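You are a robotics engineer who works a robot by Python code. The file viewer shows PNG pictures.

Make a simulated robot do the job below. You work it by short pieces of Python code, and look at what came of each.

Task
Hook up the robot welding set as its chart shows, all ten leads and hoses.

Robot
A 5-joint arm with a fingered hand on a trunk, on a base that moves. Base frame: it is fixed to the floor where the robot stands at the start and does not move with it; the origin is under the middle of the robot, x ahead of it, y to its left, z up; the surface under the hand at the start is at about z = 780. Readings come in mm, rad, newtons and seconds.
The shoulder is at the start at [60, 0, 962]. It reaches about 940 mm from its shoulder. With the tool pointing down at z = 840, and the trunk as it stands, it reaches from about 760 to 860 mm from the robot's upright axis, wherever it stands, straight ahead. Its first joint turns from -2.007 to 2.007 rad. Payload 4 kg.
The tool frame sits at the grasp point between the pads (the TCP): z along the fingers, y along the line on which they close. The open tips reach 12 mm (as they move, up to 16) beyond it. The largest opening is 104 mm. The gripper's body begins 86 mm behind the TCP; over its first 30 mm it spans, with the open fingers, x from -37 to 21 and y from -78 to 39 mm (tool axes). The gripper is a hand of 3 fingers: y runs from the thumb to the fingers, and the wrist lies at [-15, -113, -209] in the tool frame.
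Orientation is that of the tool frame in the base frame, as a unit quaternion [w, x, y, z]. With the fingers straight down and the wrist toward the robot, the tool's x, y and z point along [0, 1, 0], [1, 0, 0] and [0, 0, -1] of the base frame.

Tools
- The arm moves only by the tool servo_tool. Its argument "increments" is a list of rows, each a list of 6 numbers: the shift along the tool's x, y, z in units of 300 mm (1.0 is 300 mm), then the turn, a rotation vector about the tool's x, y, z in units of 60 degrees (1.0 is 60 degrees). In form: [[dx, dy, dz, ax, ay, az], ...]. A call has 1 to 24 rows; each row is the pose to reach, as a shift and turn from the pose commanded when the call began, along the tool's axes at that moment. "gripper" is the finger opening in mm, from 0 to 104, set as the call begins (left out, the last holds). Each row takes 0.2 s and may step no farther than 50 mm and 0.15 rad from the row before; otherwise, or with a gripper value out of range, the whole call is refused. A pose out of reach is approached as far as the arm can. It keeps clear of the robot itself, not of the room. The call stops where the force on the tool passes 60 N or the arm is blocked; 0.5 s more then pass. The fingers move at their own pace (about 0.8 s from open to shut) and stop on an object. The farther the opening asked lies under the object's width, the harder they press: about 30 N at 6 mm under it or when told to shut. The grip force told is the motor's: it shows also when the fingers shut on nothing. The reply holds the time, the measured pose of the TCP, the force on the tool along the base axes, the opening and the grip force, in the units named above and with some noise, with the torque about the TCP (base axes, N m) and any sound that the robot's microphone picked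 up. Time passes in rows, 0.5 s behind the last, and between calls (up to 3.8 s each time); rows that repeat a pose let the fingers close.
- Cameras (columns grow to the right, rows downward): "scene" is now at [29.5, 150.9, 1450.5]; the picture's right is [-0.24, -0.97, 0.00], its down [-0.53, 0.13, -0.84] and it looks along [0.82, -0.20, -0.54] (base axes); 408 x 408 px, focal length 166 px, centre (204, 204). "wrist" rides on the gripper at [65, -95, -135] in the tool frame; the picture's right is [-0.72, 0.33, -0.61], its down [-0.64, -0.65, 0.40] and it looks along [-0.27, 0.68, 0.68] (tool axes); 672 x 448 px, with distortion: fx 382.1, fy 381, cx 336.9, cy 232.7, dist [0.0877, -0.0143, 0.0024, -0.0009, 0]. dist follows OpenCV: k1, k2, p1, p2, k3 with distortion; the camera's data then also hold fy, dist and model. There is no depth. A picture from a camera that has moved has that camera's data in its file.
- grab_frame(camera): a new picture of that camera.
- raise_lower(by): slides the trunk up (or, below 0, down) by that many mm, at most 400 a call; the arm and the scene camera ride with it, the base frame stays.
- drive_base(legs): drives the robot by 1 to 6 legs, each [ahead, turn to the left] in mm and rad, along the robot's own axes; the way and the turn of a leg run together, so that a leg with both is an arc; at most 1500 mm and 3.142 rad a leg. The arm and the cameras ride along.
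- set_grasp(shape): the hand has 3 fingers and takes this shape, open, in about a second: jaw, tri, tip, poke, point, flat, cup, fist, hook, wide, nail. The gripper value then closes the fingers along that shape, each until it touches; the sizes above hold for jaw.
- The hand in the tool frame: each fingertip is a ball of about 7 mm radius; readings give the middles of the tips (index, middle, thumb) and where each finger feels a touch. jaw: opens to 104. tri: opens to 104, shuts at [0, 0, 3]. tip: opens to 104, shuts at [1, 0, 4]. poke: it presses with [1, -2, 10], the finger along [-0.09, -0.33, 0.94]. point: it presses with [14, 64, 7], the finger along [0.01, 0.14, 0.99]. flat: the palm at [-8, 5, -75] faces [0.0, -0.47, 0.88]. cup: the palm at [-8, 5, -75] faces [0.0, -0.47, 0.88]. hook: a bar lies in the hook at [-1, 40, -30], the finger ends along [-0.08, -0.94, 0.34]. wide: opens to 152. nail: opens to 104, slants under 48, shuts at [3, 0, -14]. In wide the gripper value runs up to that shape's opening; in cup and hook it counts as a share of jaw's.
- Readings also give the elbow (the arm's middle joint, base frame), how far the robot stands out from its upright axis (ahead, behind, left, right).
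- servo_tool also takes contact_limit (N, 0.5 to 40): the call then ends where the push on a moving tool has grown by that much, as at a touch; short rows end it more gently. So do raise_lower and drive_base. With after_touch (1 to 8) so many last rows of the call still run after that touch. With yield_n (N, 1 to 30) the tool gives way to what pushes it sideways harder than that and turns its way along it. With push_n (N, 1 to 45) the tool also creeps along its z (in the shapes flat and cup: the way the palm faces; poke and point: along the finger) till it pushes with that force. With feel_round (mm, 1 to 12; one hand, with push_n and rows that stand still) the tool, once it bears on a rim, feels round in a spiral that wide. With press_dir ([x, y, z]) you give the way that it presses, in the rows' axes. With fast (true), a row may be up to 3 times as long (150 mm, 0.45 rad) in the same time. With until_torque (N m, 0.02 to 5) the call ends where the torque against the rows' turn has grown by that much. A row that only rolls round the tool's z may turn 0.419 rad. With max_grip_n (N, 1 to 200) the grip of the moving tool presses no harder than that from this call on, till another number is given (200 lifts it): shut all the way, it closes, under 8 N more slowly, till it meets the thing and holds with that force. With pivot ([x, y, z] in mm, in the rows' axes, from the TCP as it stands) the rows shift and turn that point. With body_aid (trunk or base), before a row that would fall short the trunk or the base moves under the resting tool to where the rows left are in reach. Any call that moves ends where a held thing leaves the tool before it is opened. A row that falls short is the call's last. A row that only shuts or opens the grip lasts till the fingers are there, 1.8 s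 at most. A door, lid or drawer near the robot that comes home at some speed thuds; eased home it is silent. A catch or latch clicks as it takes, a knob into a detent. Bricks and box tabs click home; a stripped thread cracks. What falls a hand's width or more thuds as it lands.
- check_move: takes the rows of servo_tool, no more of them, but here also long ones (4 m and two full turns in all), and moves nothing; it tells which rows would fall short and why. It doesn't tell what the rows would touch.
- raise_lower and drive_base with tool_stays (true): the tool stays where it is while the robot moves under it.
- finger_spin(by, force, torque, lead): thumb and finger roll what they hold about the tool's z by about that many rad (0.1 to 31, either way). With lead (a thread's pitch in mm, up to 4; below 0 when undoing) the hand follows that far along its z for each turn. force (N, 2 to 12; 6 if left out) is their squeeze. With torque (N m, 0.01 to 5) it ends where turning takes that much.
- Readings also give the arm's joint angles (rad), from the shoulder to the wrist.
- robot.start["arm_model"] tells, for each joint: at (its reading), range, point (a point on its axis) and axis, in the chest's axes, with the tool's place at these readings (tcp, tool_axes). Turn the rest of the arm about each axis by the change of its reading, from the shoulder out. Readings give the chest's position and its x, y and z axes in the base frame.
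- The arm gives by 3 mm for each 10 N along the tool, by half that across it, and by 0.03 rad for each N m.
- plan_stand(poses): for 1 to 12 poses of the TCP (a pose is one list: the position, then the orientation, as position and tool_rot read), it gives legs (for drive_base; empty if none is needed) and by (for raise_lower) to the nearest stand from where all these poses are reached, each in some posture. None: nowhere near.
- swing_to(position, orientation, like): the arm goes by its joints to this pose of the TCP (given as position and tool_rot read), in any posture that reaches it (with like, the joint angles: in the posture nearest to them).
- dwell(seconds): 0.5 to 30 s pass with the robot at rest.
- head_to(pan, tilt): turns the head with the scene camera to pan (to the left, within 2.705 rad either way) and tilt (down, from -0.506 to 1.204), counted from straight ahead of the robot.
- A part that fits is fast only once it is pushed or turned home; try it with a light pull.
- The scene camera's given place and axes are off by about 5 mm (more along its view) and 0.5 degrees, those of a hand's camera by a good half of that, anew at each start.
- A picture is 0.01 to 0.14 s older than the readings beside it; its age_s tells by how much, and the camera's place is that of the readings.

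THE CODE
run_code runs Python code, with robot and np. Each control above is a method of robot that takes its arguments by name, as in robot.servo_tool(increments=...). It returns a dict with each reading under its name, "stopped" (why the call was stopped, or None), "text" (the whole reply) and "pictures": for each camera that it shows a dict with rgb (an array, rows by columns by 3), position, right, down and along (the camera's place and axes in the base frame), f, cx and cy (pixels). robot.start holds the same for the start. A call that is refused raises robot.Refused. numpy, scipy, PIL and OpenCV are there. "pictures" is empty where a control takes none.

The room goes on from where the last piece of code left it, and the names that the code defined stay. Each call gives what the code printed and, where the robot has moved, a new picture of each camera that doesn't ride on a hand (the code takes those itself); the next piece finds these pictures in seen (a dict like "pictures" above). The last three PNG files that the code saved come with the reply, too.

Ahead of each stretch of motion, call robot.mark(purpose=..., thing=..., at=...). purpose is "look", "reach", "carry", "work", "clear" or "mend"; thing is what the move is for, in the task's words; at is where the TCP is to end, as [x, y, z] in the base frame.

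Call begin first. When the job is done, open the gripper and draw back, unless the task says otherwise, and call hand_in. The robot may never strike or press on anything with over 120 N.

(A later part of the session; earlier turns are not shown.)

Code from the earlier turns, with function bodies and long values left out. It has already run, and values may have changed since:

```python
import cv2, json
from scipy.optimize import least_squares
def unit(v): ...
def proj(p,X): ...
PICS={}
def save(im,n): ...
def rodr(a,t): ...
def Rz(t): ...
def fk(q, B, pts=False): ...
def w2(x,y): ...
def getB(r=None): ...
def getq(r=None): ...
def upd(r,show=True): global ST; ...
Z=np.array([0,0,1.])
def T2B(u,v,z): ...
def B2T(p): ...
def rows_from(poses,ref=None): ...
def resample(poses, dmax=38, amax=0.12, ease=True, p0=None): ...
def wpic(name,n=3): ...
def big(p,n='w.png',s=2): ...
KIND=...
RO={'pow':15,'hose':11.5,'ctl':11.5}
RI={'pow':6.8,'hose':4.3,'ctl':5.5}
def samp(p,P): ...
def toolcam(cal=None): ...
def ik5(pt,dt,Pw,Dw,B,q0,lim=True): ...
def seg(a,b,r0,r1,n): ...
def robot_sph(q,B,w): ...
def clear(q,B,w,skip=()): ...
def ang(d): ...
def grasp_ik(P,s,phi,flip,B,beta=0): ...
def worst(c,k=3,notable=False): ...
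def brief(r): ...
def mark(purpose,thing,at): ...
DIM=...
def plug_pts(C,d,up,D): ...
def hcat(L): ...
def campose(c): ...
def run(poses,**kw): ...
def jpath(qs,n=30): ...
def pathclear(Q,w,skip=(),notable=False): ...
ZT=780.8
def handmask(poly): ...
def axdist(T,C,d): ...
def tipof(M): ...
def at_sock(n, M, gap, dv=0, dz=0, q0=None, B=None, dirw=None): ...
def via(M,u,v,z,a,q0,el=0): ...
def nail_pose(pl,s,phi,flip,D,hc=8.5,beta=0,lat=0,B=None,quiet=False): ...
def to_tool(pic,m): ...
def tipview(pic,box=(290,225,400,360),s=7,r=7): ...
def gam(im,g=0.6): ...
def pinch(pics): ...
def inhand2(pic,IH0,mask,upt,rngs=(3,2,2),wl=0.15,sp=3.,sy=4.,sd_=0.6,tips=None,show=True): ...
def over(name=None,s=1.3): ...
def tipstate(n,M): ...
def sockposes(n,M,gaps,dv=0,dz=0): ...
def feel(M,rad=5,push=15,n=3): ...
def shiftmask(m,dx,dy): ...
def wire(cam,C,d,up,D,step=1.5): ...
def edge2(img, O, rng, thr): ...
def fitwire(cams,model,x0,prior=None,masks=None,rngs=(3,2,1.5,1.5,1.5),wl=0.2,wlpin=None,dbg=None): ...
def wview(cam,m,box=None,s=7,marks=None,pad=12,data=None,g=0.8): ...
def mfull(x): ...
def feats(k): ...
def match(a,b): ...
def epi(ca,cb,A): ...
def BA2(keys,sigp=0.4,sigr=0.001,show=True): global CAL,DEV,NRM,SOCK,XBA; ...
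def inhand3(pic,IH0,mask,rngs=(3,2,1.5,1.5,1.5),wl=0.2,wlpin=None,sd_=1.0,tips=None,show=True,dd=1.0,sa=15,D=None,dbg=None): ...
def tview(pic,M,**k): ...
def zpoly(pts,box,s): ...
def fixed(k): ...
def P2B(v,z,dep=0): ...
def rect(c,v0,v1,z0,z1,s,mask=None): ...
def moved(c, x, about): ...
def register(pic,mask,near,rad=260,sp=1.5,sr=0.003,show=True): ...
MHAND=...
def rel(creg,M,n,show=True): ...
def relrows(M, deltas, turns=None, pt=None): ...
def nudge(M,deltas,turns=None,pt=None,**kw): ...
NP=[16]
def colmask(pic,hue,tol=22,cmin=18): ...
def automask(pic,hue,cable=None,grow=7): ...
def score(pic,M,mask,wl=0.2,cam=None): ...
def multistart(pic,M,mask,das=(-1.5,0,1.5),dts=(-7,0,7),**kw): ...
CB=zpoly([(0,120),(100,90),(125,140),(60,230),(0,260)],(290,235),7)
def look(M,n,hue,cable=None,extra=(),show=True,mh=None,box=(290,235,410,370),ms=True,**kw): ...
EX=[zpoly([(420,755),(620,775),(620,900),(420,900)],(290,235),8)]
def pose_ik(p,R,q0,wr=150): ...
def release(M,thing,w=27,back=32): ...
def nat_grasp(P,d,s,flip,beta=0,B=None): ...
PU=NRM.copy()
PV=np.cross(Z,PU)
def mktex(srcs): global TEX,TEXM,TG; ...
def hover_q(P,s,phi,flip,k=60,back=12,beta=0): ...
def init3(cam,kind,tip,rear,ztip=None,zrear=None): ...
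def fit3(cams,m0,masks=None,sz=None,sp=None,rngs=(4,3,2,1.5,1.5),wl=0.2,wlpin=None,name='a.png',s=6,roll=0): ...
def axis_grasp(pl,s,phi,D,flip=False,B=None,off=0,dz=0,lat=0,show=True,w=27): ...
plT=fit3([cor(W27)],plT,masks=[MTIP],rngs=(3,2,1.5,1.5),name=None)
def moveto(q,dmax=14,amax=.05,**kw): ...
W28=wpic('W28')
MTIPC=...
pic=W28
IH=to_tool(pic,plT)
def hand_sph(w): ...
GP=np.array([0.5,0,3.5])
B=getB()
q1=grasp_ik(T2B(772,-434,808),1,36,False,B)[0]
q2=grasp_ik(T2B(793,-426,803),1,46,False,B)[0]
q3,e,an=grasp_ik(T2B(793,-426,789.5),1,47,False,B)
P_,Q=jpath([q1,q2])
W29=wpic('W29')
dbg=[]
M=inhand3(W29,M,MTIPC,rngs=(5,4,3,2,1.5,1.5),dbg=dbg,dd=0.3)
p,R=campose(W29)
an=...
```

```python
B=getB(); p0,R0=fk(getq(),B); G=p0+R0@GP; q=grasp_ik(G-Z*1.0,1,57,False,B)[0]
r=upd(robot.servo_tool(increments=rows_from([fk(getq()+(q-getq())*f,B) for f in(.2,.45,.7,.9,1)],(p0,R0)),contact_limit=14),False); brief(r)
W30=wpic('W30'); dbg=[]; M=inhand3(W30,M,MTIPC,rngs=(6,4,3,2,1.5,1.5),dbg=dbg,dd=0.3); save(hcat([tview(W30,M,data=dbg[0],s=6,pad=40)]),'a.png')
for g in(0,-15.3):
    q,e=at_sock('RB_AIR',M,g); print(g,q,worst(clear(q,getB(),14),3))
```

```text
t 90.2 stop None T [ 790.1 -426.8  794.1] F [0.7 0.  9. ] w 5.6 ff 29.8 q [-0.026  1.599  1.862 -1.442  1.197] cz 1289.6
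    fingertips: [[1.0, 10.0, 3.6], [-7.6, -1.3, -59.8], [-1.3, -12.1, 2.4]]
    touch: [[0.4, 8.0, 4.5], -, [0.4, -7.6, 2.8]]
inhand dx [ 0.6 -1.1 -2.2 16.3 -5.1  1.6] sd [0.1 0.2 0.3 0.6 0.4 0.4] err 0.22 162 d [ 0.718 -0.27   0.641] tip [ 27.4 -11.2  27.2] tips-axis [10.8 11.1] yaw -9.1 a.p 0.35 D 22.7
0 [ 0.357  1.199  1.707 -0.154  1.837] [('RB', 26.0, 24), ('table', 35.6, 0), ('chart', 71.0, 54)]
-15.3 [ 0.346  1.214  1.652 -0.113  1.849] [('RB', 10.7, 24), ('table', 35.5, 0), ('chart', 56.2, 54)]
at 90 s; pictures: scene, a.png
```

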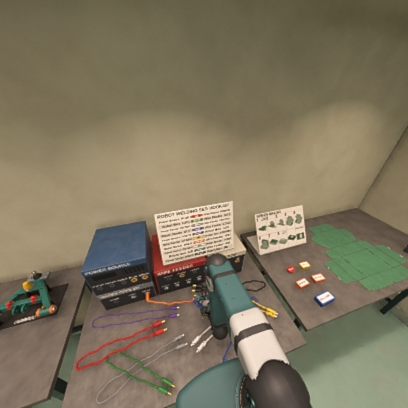

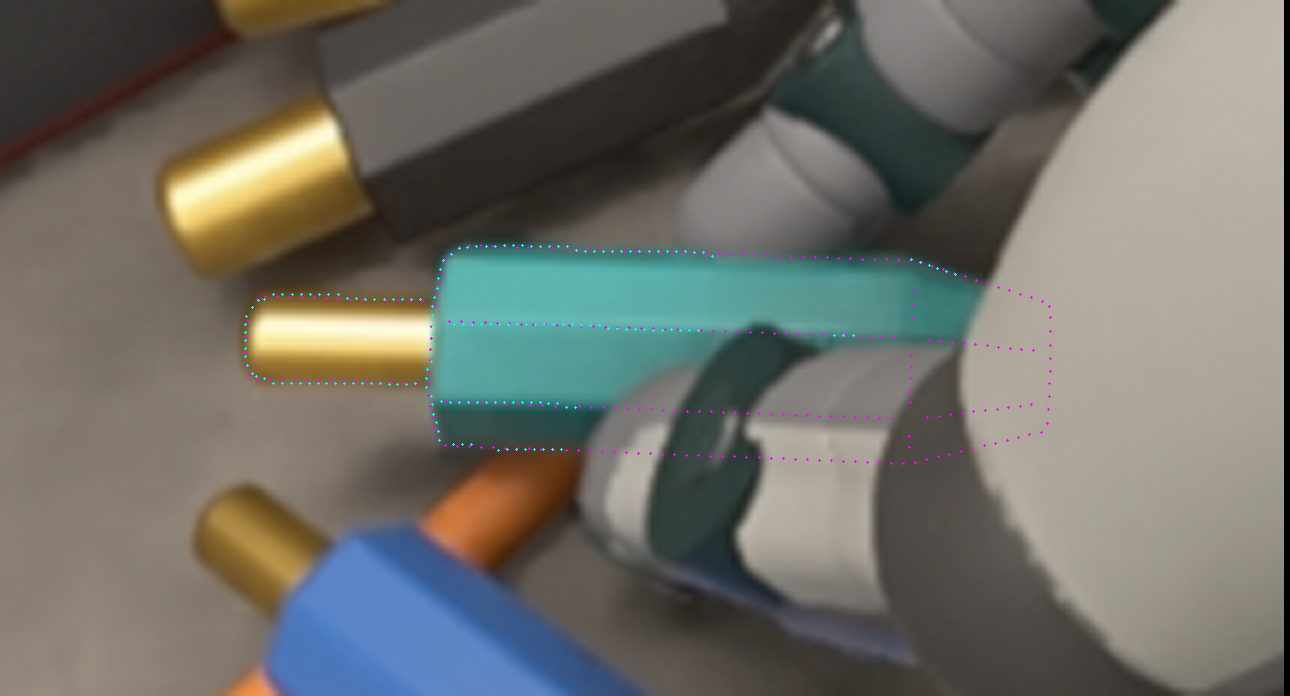

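```python
def carry(M,n,vias,gap=12,dmax=36,amax=.12,go=True,last=(-32,0,6),dv=0,dz=0):
    qe,e=at_sock(n,M,gap,dv,dz); 
    if e>.3: print('end ik',e)
    s=B2T(SOCK[n]); qs=[]; q=getq()
    for v in vias: q=via(M,*v[:4],q,*v[4:]); qs.append(q)
    qs+=[at_sock(n,M,gap-last[0],last[1]+dv,last[2]+dz,q0=qe)[0],qe]
    P_,Q=jpath(qs); Pr=resample(P_,dmax,amax)
    if len(Pr)in(25,26): Pr=resample(P_,dmax*1.1,amax*1.1)
    print('rows',len(Pr),pathclear(Q[5:],14),'q range',Q.min(0),Q.max(0))
    if go: return run(Pr)
    print(B2T(np.array([p+R@tipof(M) for p,R in Pr])).round(0).tolist())
def see(M,n,mask,mh=None,rngs=(4,3,2,1.5,1.5),pad=35,s=6,full=False,**kw):
    NP[0]+=1; pic=wpic('V%d'%NP[0],4); dbg=[]; kw.setdefault('dd',0.3)
    M=inhand3(pic,M,mask,dbg=dbg,rngs=rngs,**kw)
    mh=(mask if mh is None else mh).copy(); body,pin=plug_pts(*M); uv=proj(toolcam(),np.vstack([body,pin])); cv2.fillConvexPoly(mh,cv2.convexHull(uv.astype(np.int32)),0)
    cr=register(pic,mh,SOCK[n]); p,R,e=rel(cr,M,n)
    pts=[SOCK[n]+r*(np.cos(a)*PV+np.sin(a)*Z) for a in np.linspace(0,6.28,24) for r in(RO[KIND[n]],RI[KIND[n]])]; mk=(np.array(pts)-p)@R
    A=np.vstack([uv,proj(toolcam(),mk)]); box=(*np.maximum(A.min(0)-12,0).astype(int),*np.minimum(A.max(0)+12,[672,448]).astype(int))
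    save(tview(pic,M,box=box,data=dbg[0],s=s,marks=mk),'a.png')
    if full: big(pic)
    return M,e,pic,B2T(R@M[1])
carry(M,'RB_AIR',[(805,-400,835,60,8),(815,-520,850,25)])
M,e,pic,dw=see(M,'RB_AIR',MTIPC,full=True)
```

```text
rows 16 [('table', 14.8, (24, 0)), ('RB', 38.0, (24, 115)), ('WF', 41.0, (2, 37))] q range [-0.026  1.099  1.748 -1.442  1.068] [ 0.392  1.599  2.055 -0.187  1.827]
t 93.9 stop None T [ 829.1 -648.7  829.3] F [-0.1  1.  -0.7] w 5.0 ff 29.7 q [ 0.368  1.199  1.742 -0.183  1.831] cz 1289.5
    fingertips: [[1.0, 10.0, 3.6], [-7.6, -1.3, -59.8], [1.1, -11.7, 3.3]]
    touch: [[1.1, 7.7, 3.8], -, [1.4, -7.9, 2.7]]
inhand dx [  1.9   0.2  -1.1   0.7  -0.9 -13.3] sd [0.2 0.3 0.6 1.5 1.1 1.8] err 0.51 52 d [ 0.715 -0.252  0.651] tip [ 29.2 -10.3  26.4] tips-axis [10.7 10.7] yaw -14.1 a.p 0.37 D 22.2
reg [ 1.3 -3.  -0.7] [-0.46 -0.08 -0.09] sd [0.  0.1 0.1] 3996 5.1
   tip(depth,left,up) [-11.2  -2.5  -4.4] dir [-0.7 -1.6]
at 94 s; pictures: scene, a.png, w.png
```

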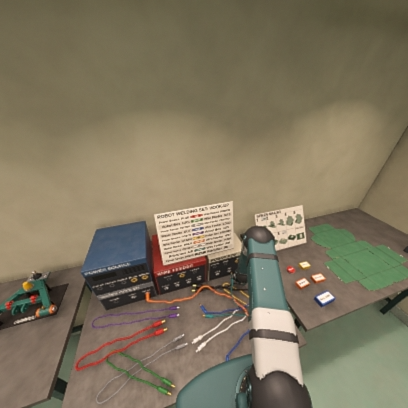

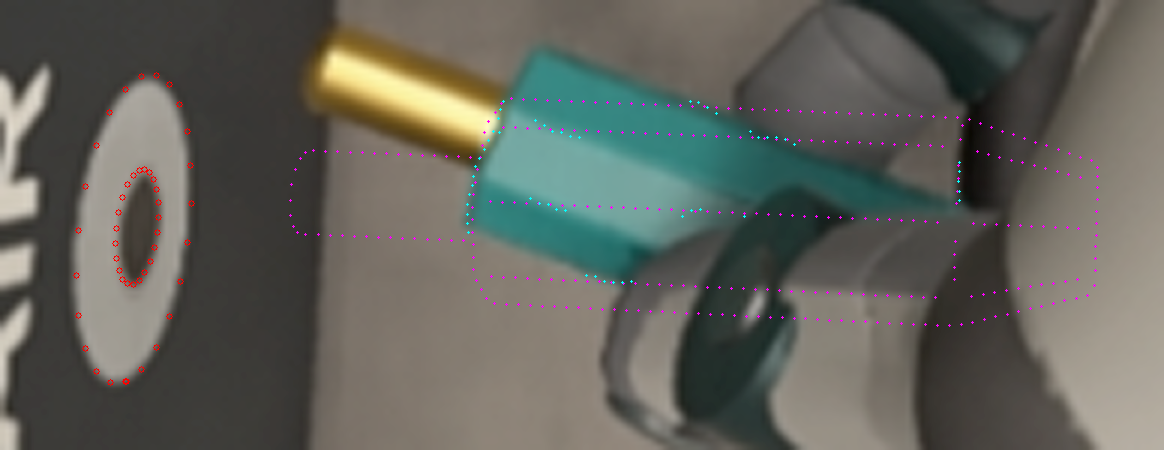

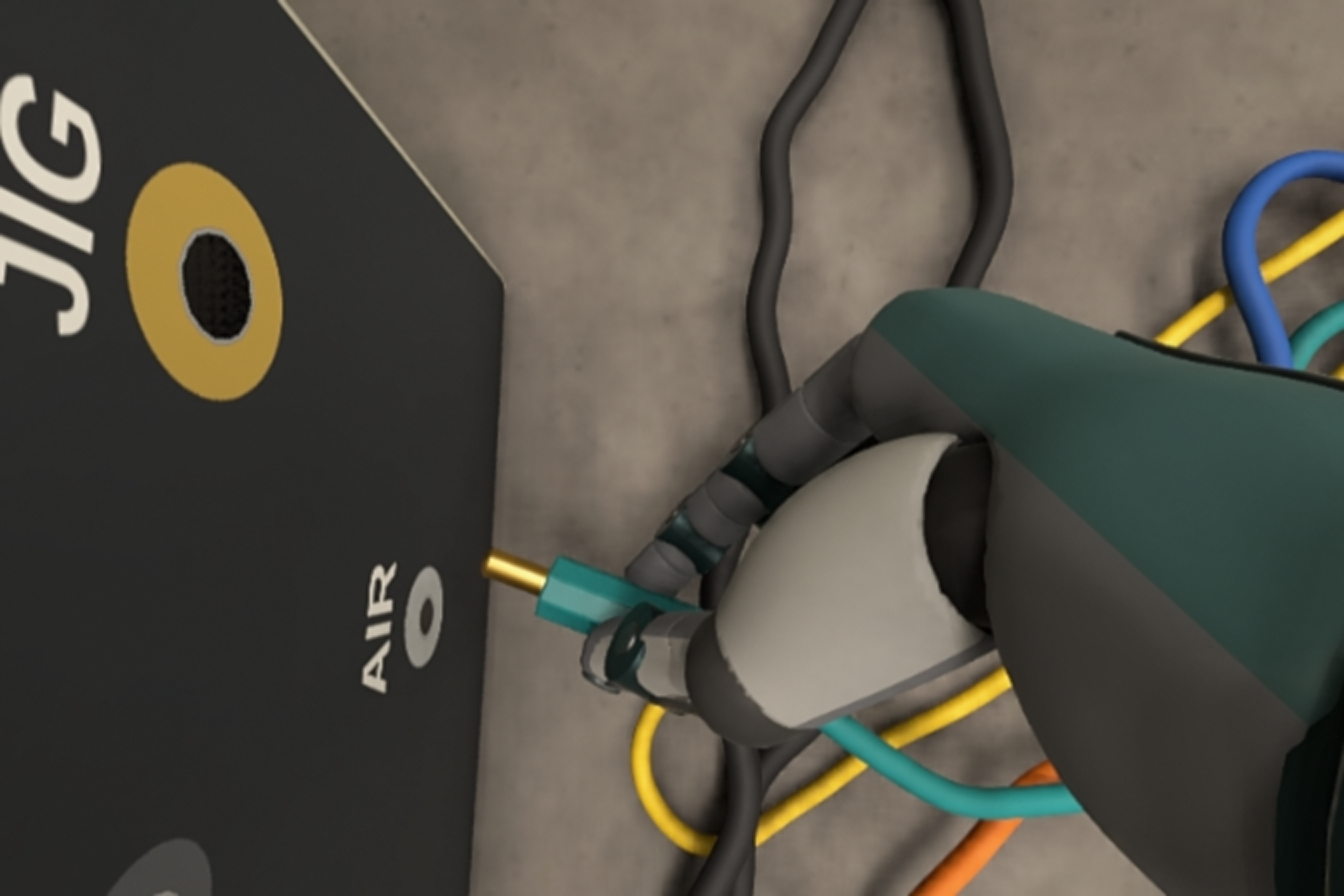

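```python
def init2(pic,M,tip,front,D0=23):
    c=toolcam(); ti,th=pinch([pic]); G=(ti+th)/2; D=M[3]
    def m(x):
        d=unit(M[1]+x[:3]); return G+x[4:7]+d*x[3],d,M[2],D
    def res(x):
        C,d,_,_=m(x); uv=proj(c,[C+d*D['Lp'],C]); return np.r_[(uv[0]-w2(*tip))/.6,(uv[1]-w2(*front))/.8,(x[3]-D0)/1.5,x[4:7]/1.,x[:3]/.25]
    return m(least_squares(res,[0,0,0,D0,0,0,0]).x)
def ringfit2(p,X,kind,mask=None):
    X=np.array(X,float)
    for it in range(2):
        g=np.arange(-RO[kind]-4,RO[kind]+4.1,0.4); A,Bq=np.meshgrid(g,g); A=A.ravel(); Bq=Bq.ravel(); m=(np.hypot(A,Bq)<RO[kind]+3.5)&(Bq<RO[kind]+2); A=A[m]; Bq=Bq[m]
        I,uv=samp(p,X+A[:,None]*PV+Bq[:,None]*Z); I=I.mean(1); ok=(uv[:,0]>1)&(uv[:,0]<670)&(uv[:,1]>1)&(uv[:,1]<446)
        if mask is not None: ok&=mask[np.clip(uv[:,1].round().astype(int),0,447),np.clip(uv[:,0].round().astype(int),0,671)]>0
        A,Bq,I=A[ok],Bq[ok],I[ok]
        if len(I)<300: return None
        def res(x):
            r=np.hypot(A-x[0],Bq-x[1]); s=.45; M_=np.stack([np.ones_like(r),1/(1+np.exp(np.clip((r-RO[kind]-x[2])/s,-40,40))),1/(1+np.exp(np.clip((r-{'hose':4.1,'ctl':4.9,'pow':6.6}[kind])/s,-40,40)))],1)
            c=np.linalg.lstsq(M_,I,rcond=None)[0]; return np.r_[M_@c-I,x[2]*200]
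        o=least_squares(res,[0,0,0]); X=X+o.x[0]*PV+o.x[1]*Z
    return X
RO={'pow':14.8,'hose':11.35,'ctl':11.65}
def measure(pic,M,n,mask,rngs=(4,3,2,1.5,1.5),s=6,clicks=None,D0=23,**kw):
    dbg=[]; kw.setdefault('dd',0.3)
    if clicks: M=init2(pic,M,*clicks,D0=D0)
    M=inhand3(pic,M,mask,dbg=dbg,rngs=rngs,**kw)
    mh=mask.copy(); body,pin=plug_pts(*M); uv=proj(toolcam(),np.vstack([body,pin])); m2=np.zeros_like(mh)
    for X in(body,pin): cv2.fillConvexPoly(m2,cv2.convexHull(proj(toolcam(),X).round().astype(np.int32)),1)
    mh[cv2.dilate(m2,np.ones((5,5),np.uint8))>0]=0
    cr=register(pic,mh,SOCK[n],rad=150); X=ringfit2(cr,SOCK[n],KIND[n],mh)
    if X is not None:
        print('   ring shift',((X-SOCK[n])@PV).round(2),(X-SOCK[n])[2].round(2)); v=unit(X-cr['position']); sh=SOCK[n]-X; sh-=v*(sh@v); cr=dict(cr,position=cr['position']+sh)
    p,R,e=rel(cr,M,n)
    pts=[SOCK[n]+r*(np.cos(a)*PV+np.sin(a)*Z) for a in np.linspace(0,6.28,24) for r in(RO[KIND[n]],RI[KIND[n]])]; mk=(np.array(pts)-p)@R
    A=np.vstack([uv,proj(toolcam(),mk)]); box=(*np.maximum(A.min(0)-12,0).astype(int),*np.minimum(A.max(0)+12,[672,448]).astype(int))
    save(tview(pic,M,box=box,data=dbg[0],s=s,marks=mk),'a.png'); d=R@M[1]
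    return M,e,np.degrees([d@PV,d[2]])
def see(M,n,mask,full=False,**kw):
    global pic
    NP[0]+=1; pic=wpic('V%d'%NP[0],4)
    if full: big(pic)
    return measure(pic,M,n,mask,**kw)
NAME='RB_AIR'; MTIPC=cv2.erode(MTIPC,np.ones((3,3),np.uint8))&shiftmask(MTIPC,-4,0)
M,e,dw=measure(pic,M,NAME,MTIPC,clicks=((487,563),(551,588)))
```

```text
inhand dx [ -0.3   2.    4.   -8.9   0.9 -12.1] sd [0.2 0.6 1.  2.5 0.6 1.5] err 0.21 104 d [ 0.956 -0.199  0.213] tip [36.1 -7.  15.5] tips-axis [10.2 12.7] yaw -11.5 a.p 0.05 D 22.0
reg [ 1.3 -3.  -0.7] [-0.46 -0.08 -0.09] sd [0.  0.1 0.1] 3996 5.1
   ring shift 0.14 0.23
   tip(depth,left,up) [-14.2 -13.    3.6] dir [-19.8  18.8]
at 94 s; pictures: a.png
```

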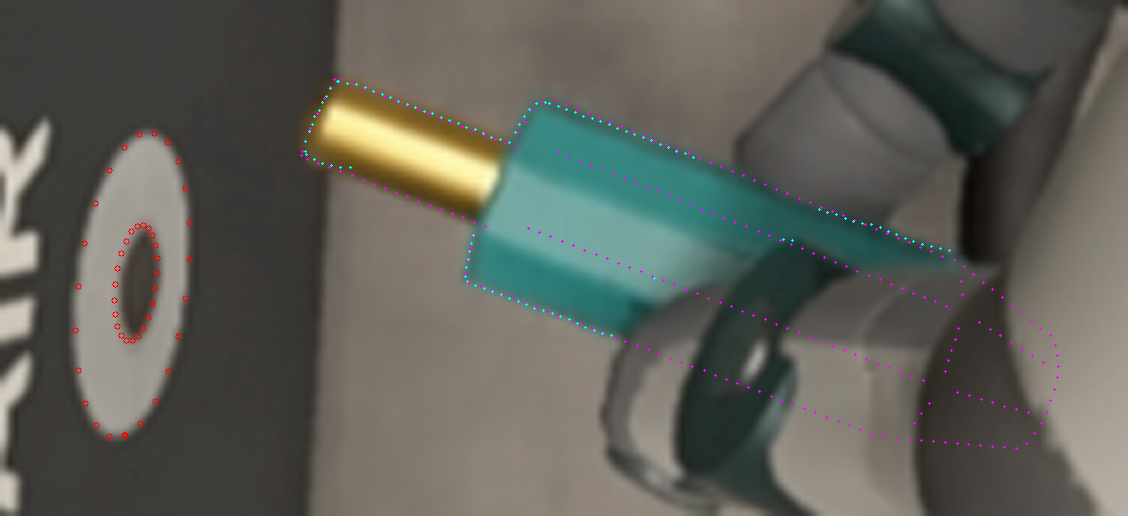

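```python
def multistart2(pic,M,mask,rolls=(-15,0,15),dts=(-10,0,10),wl=0.2,**kw):
    C,d,u,D=M; G=C-d*5; v=unit(G-toolcam()['position']); w=unit(v-d*(v@d)); out=[]
    for ro in rolls:
        for dt in dts:
            d1=unit(d+w*np.radians(dt)); G1=G+v*np.radians(dt)*18; Mi=inhand3(pic,(G1+d1*5,d1,rodr(d,np.radians(ro))@u,D),mask,show=False,wl=wl,**kw); out.append((score(pic,Mi,mask,wl),Mi))
    out.sort(key=lambda x:-x[0]); print('scores',[(round(s),tipof(m).round(1).tolist()) for s,m in out[:5]]); return out[0][1]
M=multistart2(pic,M,MTIPC,dd=.3); M,e,dw=measure(pic,M,NAME,MTIPC,rngs=(1.5,1.5))
for g in(0,-15.3):
    q,_=at_sock('RB_AIR',M,g); print(g,q,worst(clear(q,getB(),14),3))
S=over()
```

```text
scores [(131, [34.1, -2.1, 23.3]), (131, [34.1, -2.1, 23.3]), (115, [35.4, -4.8, 19.1]), (115, [35.4, -4.7, 19.4]), (115, [35.4, -4.7, 19.3])]
inhand dx [ 0.  -0.1 -0.1  0.1 -0.1  0. ] sd [0.2 0.5 0.8 0.7 0.5 0.5] err 0.26 159 d [ 0.889 -0.047  0.455] tip [34.1 -2.1 23.3] tips-axis [10.6 11.7] yaw -2.6 a.p 0.33 D 23.2
reg [ 1.3 -3.  -0.7] [-0.46 -0.08 -0.09] sd [0.  0.1 0.1] 3996 5.1
   ring shift 0.14 0.23
   tip(depth,left,up) [-12.  -12.6  -5.6] dir [-19.    2.4]
0 [ 0.372  1.188  1.674 -0.094  1.463] [('RB', 30.1, 24), ('table', 39.5, 0), ('chart', 58.0, 54)]
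-15.3 [ 0.361  1.204  1.617 -0.053  1.475] [('RB', 14.8, 24), ('table', 39.5, 0), ('chart', 43.2, 54)]
at 94 s; pictures: a.png, o2.png
```

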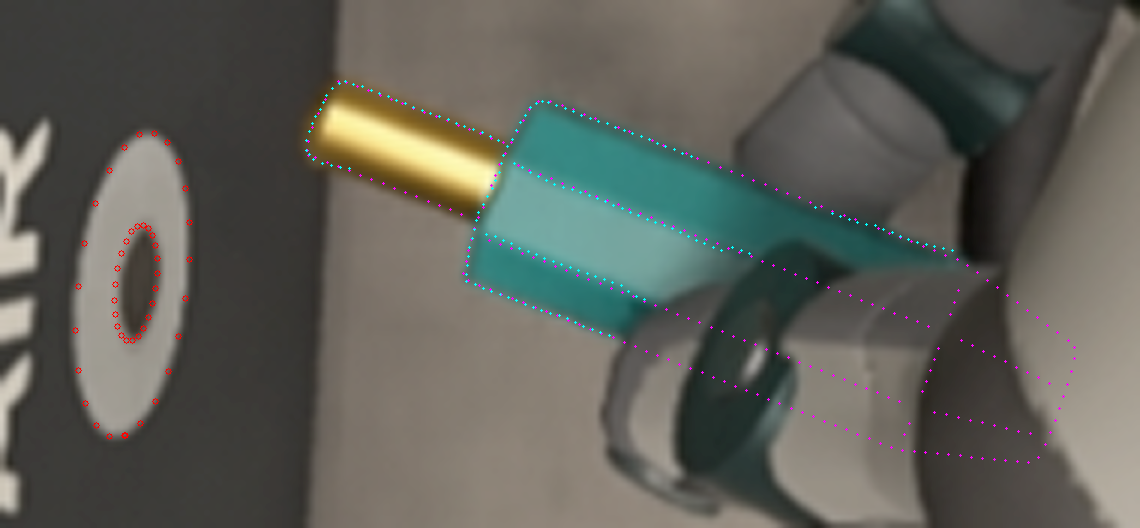

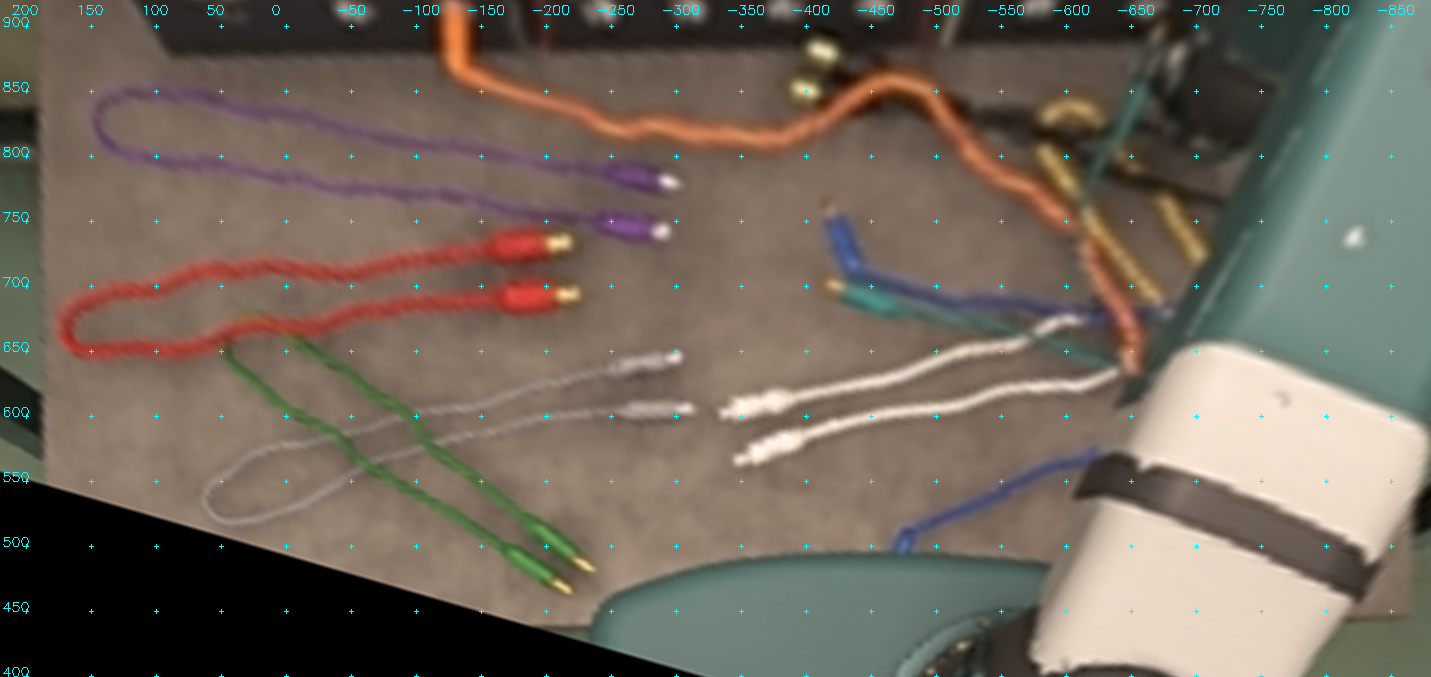

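```python
def correct(M,e,dw,gap=5,n=None,kd=1.0,**kw):
    dl=np.array([-gap-e[0],-e[1],-e[2]]); tu=-np.array(dw)*kd; n=n or int(max(2,np.ceil(np.abs(tu).max()/5)+1,np.ceil(np.linalg.norm(dl)/8)+1))
    f=np.sin(np.linspace(0,np.pi/2,n+1)[1:])
    B=getB(); q=getq(); p0,R0=fk(q,B); pt=tipof(M); t0=p0+R0@pt; d0=R0@M[1]; out=[]
    for x in f:
        d=rodr(np.cross(PU,Z),np.radians(tu[1]*x))@Rz(np.radians(tu[0]*x))@d0
        q,er=ik5(pt,M[1],t0+PU*dl[0]*(x**2 if dl[0]>0 else x)+PV*dl[1]*x+Z*dl[2]*x,d,B,q); out.append(fk(q,B))
    r=upd(robot.servo_tool(increments=rows_from(out,(p0,R0)),**kw),False); brief(r); return r
mark('work','teal hose plug into Robot Box AIR',SOCK[NAME]-PU*23)
correct(M,e,dw,gap=4)
M,e,dw=see(M,NAME,MTIPC)
```

```text
t 95.4 stop None T [ 836.4 -649.9  837.3] F [ 0.4  0.3 -0.8] w 5.4 ff 29.9 q [ 0.377  1.182  1.693 -0.108  1.463] cz 1289.5
    fingertips: [[1.0, 10.0, 3.6], [-7.6, -1.3, -59.8], [1.1, -11.7, 3.3]]
    touch: [[0.5, 7.7, 3.7], -, [0.9, -8.2, 2.0]]
inhand dx [-0.6  0.5  0.7 -0.   0.1 -0.3] sd [0.2 0.6 0.9 0.8 0.6 0.5] err 0.2 163 d [ 0.89  -0.048  0.454] tip [33.6 -1.7 23.9] tips-axis [10.3 12.4] yaw -2.6 a.p 0.33 D 22.9
reg [ 2.6 -1.9 -1. ] [-0.25  0.04 -0.02] sd [0. 0. 0.] 6107 4.1
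   ring shift 0.43 0.22
   tip(depth,left,up) [-2.6 -1.4 -1. ] dir [-0.1 -0. ]
at 95 s; pictures: scene, a.png
```

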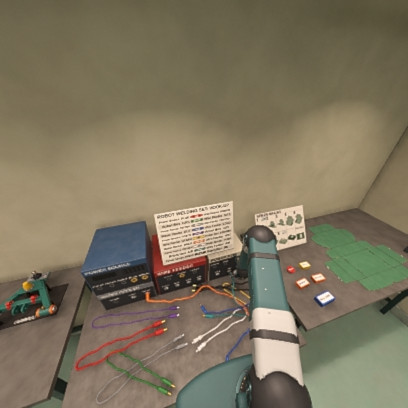

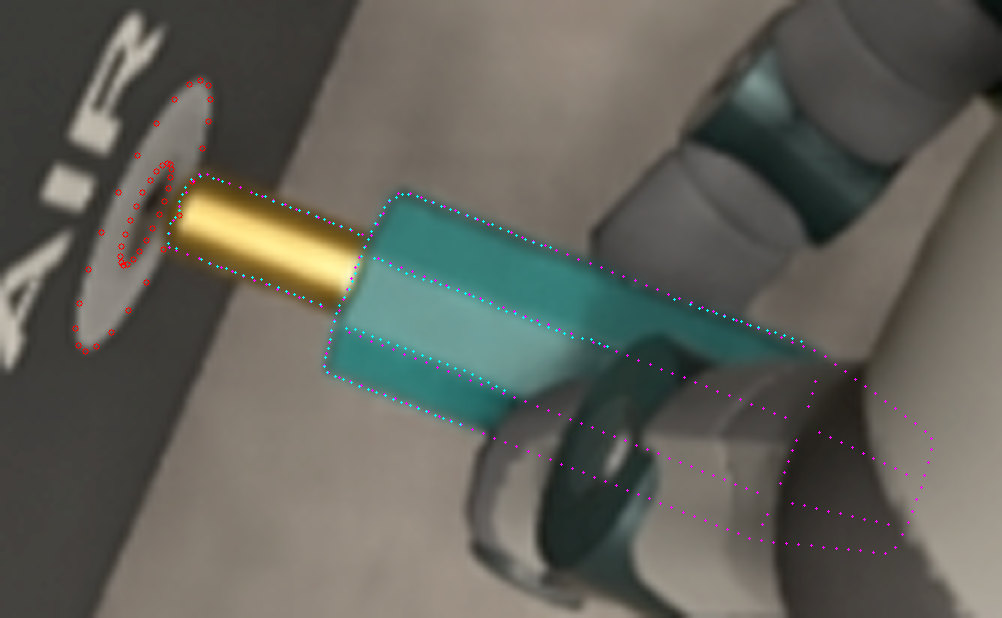

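```python
def push_in(M,e,lim=6,over=2.5,dz=0,dv=0):
    gap=-e[0]; tot=gap+M[3]['Lp']+over; ds=[min(1,gap*.3)]+list(np.arange(gap-1,tot,1.6))+[tot]
    p0,R0=fk(getq(),getB())
    r=nudge(M,[(k,-e[1]+dv,-e[2]+dz) for k in ds],contact_limit=lim)
    p1,R1=fk(getq(),getB()); dep=e[0]+((p1+R1@tipof(M))-(p0+R0@tipof(M)))@PU; print('   depth about',round(dep,1)); return r,dep
def push_home(M,dep,lim=18,over=4):
    tot=M[3]['Lp']-dep+over; return nudge(M,[(k,0,0) for k in np.linspace(0,tot,max(3,int(tot/1.6)+1))[1:]],contact_limit=lim)
r,dep=push_in(M,e,dz=-.5)
M,e,dw=see(M,NAME,MTIPC)
```

```text
t 98.1 stop stopped in row 11: the force on the tool changed by as much as was asked; the commanded pose now lies on the row's line, as far along as the tool got T [ 846.1 -647.2  836.8] F [-3.4 -0.1 -0.4] w 3.7 ff 30.3 q [ 0.365  1.192  1.658 -0.082  1.477] cz 1289.5
    fingertips: [[1.2, 9.8, 4.1], [-7.6, -1.3, -59.8], [-8.0, -11.1, 1.4]]
    touch: [[-0.1, 6.6, 4.4], -, [-5.3, -6.6, 2.2]]
    stopped in row 11: the force on the tool changed by as much as was asked; the commanded pose now lies on the row's line, as far along as the tool got
   depth about 8.0
inhand dx [-1.4 -0.9  0.8 -6.5  4.2 13.2] sd [0.2 0.3 0.7 3.3 3.1 1.1] err 0.23 31 d [ 0.936 -0.099  0.338] tip [33.9 -4.5 20.2] tips-axis [11.4 11.7] yaw 18.6 a.p 0.21 D 25.9
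reg [ 1.3 -2.5 -0.6] [-0.38 -0.06 -0.17] sd [0. 0. 0.] 6163 4.8
   ring shift -0.26 0.76
   tip(depth,left,up) [5.5 2.5 4. ] dir [-1.5  7.7]
at 98 s; pictures: scene, a.png
```

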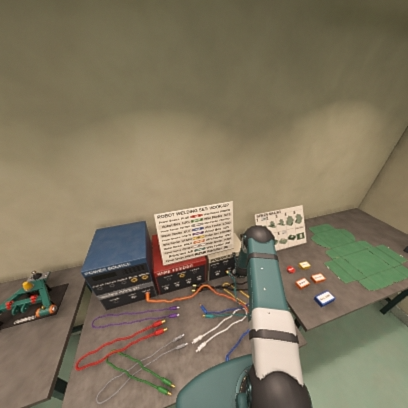

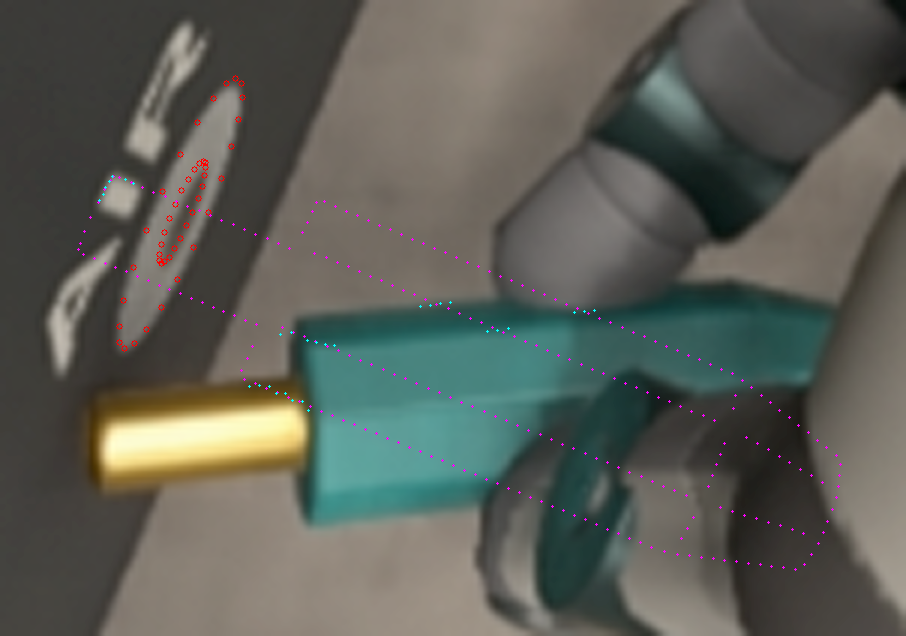

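```python
mark('mend','teal hose plug into Robot Box AIR',SOCK[NAME]-PU*45)
nudge(M,[(-3,0,0),(-7,0,0),(-12,0,0),(-15,0,0),(-16,0,0)])
pic=wpic('V40',4); big(pic)
```

```text
t 99.6 stop None T [ 832.9 -647.6  838.4] F [ 0.2  0.  -0.4] w 4.0 ff 29.7 q [ 0.374  1.171  1.717 -0.122  1.466] cz 1289.5
    fingertips: [[4.7, -14.7, -7.4], [-7.6, -1.3, -59.8], [17.3, 16.3, -10.5]]
at 100 s; pictures: scene, w.png
```

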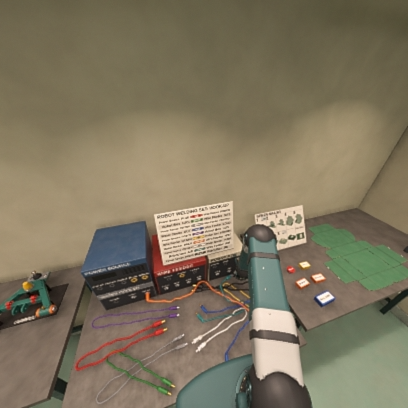

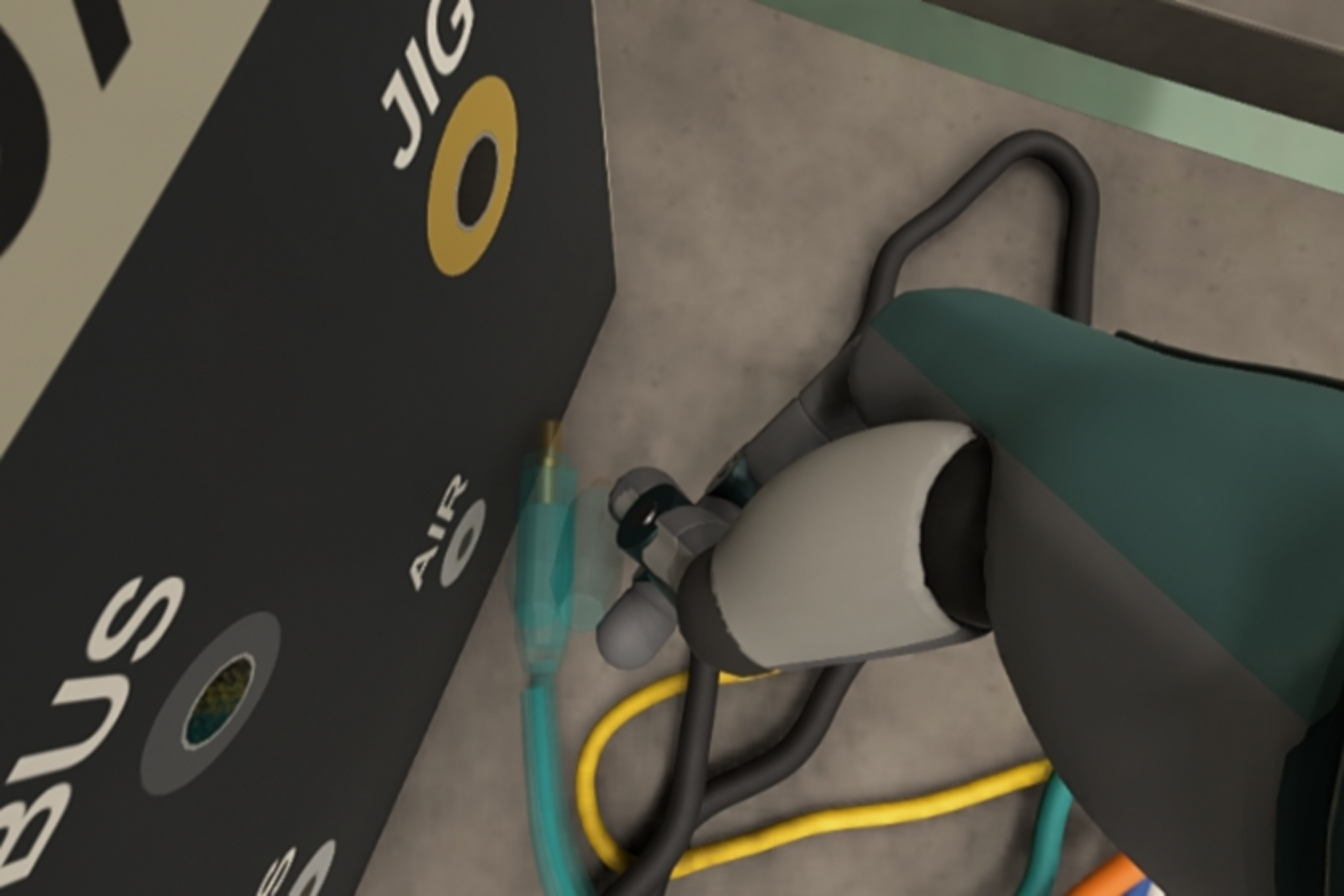

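```python
import inspect
pw=wpic('w_now')
over()
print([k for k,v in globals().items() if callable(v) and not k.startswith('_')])
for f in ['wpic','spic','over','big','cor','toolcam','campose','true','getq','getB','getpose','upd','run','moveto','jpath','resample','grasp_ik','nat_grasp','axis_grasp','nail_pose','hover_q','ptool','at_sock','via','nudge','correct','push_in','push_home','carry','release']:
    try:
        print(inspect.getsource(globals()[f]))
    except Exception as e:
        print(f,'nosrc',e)
```

```text
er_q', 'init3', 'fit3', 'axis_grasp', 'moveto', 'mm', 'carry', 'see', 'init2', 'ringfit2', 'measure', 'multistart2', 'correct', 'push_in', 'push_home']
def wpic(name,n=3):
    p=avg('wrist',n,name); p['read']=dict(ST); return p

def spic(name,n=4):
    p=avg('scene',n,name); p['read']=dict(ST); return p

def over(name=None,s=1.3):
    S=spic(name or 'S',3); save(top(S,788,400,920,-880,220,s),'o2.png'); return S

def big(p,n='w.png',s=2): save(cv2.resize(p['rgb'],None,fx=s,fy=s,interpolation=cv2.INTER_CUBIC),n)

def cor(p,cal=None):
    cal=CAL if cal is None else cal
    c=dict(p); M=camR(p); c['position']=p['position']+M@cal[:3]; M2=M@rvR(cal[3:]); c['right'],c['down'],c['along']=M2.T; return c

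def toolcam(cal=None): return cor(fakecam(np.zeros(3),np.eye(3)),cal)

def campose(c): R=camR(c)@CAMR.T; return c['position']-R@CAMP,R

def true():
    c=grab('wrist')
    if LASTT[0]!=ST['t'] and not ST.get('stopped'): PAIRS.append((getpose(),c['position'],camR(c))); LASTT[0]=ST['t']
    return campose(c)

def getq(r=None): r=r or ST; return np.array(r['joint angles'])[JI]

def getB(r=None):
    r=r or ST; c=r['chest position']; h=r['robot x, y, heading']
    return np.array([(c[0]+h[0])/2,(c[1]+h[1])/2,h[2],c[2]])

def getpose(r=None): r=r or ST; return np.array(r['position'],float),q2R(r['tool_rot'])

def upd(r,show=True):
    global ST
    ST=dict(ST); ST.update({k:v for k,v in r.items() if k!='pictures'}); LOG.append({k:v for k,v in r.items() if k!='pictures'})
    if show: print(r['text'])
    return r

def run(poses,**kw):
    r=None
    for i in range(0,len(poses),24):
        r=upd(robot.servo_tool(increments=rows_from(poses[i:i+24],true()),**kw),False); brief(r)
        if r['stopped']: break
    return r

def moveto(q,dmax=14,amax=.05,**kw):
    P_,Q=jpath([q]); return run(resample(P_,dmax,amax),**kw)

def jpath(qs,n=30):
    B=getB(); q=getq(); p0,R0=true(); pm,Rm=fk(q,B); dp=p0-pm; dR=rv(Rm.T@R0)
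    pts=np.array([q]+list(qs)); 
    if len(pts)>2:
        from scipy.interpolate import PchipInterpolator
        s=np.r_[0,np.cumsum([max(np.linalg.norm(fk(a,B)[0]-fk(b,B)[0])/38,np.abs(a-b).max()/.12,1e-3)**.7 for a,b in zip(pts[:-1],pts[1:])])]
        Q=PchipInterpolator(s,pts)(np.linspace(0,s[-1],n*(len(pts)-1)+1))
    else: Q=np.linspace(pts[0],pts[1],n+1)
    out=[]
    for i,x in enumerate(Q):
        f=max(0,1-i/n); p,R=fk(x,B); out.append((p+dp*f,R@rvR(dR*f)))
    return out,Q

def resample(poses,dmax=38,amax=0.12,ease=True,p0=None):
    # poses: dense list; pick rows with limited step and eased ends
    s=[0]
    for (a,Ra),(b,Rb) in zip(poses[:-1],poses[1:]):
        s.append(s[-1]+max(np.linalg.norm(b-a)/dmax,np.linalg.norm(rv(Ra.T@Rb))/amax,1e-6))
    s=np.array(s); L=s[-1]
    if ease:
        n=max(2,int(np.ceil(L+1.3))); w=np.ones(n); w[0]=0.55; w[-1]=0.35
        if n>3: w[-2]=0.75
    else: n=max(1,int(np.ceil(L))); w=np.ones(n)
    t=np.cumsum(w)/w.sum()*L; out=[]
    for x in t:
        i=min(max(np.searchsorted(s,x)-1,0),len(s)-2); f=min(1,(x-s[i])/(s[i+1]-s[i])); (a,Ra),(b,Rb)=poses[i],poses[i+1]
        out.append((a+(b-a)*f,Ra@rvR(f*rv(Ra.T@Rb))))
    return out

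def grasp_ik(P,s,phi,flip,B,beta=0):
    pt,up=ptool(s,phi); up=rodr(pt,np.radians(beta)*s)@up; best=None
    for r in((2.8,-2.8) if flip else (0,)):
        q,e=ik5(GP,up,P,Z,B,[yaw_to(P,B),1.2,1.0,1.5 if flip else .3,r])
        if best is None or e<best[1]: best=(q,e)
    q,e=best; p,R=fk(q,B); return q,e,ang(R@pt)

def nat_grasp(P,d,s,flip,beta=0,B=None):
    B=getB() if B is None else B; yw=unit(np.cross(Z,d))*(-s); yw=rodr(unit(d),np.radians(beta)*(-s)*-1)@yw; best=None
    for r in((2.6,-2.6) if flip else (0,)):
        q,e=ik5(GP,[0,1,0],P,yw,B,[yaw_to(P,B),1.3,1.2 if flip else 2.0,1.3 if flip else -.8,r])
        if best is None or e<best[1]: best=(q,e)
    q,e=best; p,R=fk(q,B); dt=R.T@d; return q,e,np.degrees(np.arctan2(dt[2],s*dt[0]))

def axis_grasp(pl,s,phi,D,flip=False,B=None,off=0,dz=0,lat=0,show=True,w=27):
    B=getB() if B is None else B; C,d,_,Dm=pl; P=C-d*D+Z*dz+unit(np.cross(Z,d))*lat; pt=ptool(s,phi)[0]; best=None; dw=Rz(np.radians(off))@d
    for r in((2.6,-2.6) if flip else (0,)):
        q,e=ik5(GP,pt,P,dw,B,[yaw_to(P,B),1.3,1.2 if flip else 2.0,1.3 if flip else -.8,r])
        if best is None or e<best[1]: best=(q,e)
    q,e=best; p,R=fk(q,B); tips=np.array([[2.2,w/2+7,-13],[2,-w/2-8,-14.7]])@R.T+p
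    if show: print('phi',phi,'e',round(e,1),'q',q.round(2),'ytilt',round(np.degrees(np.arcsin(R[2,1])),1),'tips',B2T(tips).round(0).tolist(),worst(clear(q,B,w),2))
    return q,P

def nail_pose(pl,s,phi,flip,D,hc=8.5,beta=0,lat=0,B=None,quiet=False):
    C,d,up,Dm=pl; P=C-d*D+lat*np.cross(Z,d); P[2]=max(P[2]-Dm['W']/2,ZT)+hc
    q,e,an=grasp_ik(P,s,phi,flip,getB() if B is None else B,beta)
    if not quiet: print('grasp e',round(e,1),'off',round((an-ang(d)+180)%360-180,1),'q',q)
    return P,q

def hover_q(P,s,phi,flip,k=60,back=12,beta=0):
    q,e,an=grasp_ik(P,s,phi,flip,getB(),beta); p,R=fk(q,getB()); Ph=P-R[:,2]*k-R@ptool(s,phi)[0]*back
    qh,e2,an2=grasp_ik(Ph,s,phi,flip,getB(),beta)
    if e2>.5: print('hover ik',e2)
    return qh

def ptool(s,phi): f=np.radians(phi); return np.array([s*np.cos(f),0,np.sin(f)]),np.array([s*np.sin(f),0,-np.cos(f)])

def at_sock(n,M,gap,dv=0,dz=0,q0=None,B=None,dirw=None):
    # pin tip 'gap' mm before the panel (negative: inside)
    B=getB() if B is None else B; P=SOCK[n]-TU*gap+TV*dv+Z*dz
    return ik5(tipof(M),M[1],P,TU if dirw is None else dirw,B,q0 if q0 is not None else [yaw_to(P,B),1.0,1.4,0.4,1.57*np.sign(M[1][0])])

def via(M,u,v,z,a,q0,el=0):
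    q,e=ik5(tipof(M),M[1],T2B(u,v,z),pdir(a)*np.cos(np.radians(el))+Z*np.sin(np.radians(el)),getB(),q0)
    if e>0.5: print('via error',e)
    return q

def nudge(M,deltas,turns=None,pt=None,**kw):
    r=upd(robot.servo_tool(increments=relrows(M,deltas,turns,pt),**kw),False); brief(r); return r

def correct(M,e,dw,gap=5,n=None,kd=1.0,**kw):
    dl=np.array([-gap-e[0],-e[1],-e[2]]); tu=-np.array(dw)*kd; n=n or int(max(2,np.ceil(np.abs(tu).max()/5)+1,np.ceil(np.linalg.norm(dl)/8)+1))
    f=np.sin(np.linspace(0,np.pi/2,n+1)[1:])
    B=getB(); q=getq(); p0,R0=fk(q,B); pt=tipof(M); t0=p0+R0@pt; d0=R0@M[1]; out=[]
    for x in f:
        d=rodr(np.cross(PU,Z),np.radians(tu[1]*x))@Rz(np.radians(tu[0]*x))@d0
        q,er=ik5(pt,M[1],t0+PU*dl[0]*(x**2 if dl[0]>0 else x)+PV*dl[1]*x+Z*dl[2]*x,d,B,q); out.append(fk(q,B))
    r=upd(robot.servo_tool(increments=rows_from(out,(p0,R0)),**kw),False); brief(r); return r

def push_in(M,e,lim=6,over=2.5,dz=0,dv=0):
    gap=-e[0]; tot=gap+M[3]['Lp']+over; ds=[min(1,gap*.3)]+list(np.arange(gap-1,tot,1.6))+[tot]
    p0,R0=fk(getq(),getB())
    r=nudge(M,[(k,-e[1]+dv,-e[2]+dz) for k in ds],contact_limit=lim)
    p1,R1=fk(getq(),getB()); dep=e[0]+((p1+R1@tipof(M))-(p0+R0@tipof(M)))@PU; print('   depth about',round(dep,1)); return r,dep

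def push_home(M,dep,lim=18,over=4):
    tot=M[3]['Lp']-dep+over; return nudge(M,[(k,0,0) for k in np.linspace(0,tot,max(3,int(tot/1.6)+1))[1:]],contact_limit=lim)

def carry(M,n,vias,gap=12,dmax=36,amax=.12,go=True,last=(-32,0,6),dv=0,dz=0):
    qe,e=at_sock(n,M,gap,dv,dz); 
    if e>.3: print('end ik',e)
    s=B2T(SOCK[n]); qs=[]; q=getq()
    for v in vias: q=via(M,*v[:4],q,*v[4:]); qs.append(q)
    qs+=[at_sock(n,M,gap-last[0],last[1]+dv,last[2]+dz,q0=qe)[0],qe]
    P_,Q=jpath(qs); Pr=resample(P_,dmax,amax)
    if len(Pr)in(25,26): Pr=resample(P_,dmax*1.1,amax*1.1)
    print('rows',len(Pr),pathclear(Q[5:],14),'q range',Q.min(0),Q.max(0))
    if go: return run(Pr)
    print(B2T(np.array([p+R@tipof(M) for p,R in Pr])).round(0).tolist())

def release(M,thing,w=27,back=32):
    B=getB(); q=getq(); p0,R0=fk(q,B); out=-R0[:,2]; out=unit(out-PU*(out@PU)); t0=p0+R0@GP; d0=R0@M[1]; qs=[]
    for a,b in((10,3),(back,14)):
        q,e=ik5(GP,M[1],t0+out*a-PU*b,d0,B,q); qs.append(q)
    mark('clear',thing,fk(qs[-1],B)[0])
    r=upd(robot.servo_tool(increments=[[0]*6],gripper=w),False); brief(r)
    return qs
at 100 s; pictures: o2.png
```

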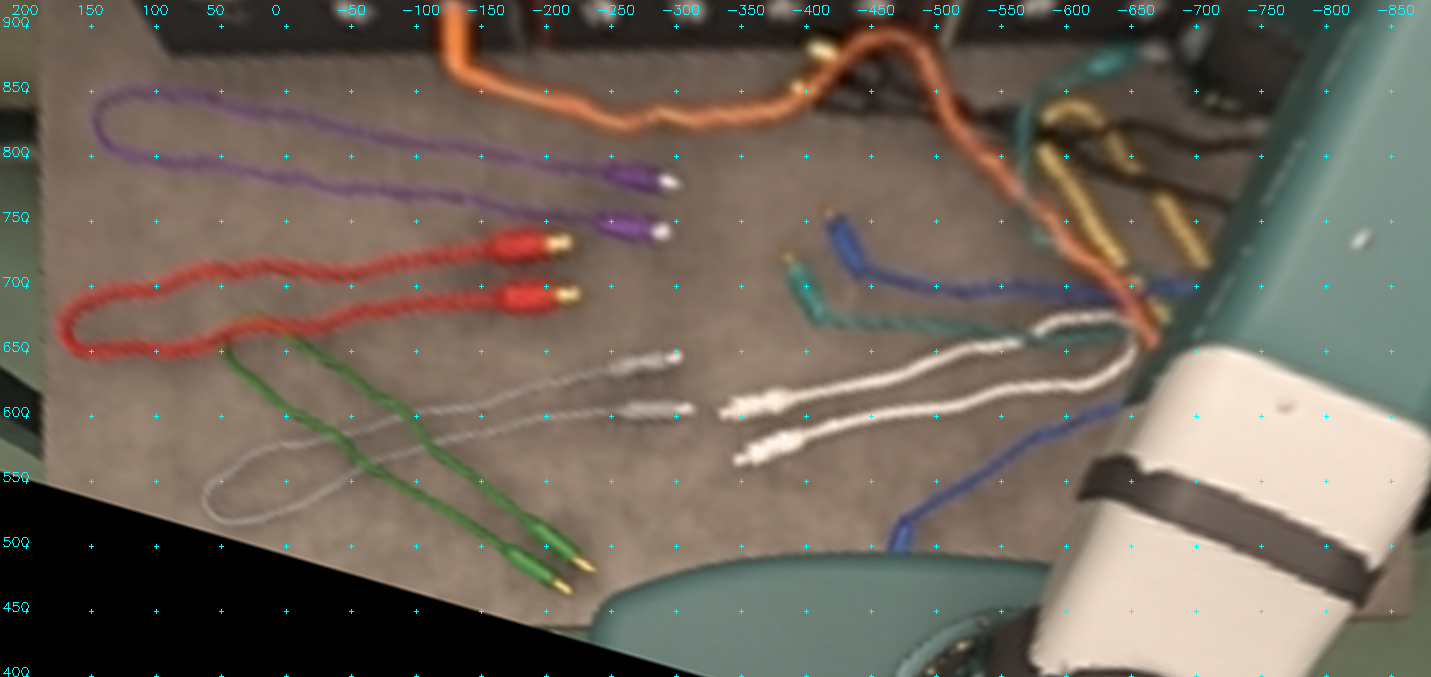

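```python
big(pw)
print(DIM)
```

```text
{'hose': {'W': 14.5, 'L': 36.2, 'Lt': 10.4, 'Wr': 9.1, 'Dp': 6.4, 'Lp': 15.3}, 'ctl': {'W': 16.0, 'L': 35.6, 'Lt': 9.7, 'Wr': 8.2, 'Dp': 7.5, 'Lp': 11.0}, 'pow': {'W': 20.7, 'L': 35.7, 'Lt': 10.3, 'Wr': 11.5, 'Dp': 12.0, 'Lp': 16.0}}
at 100 s; pictures: w.png
```

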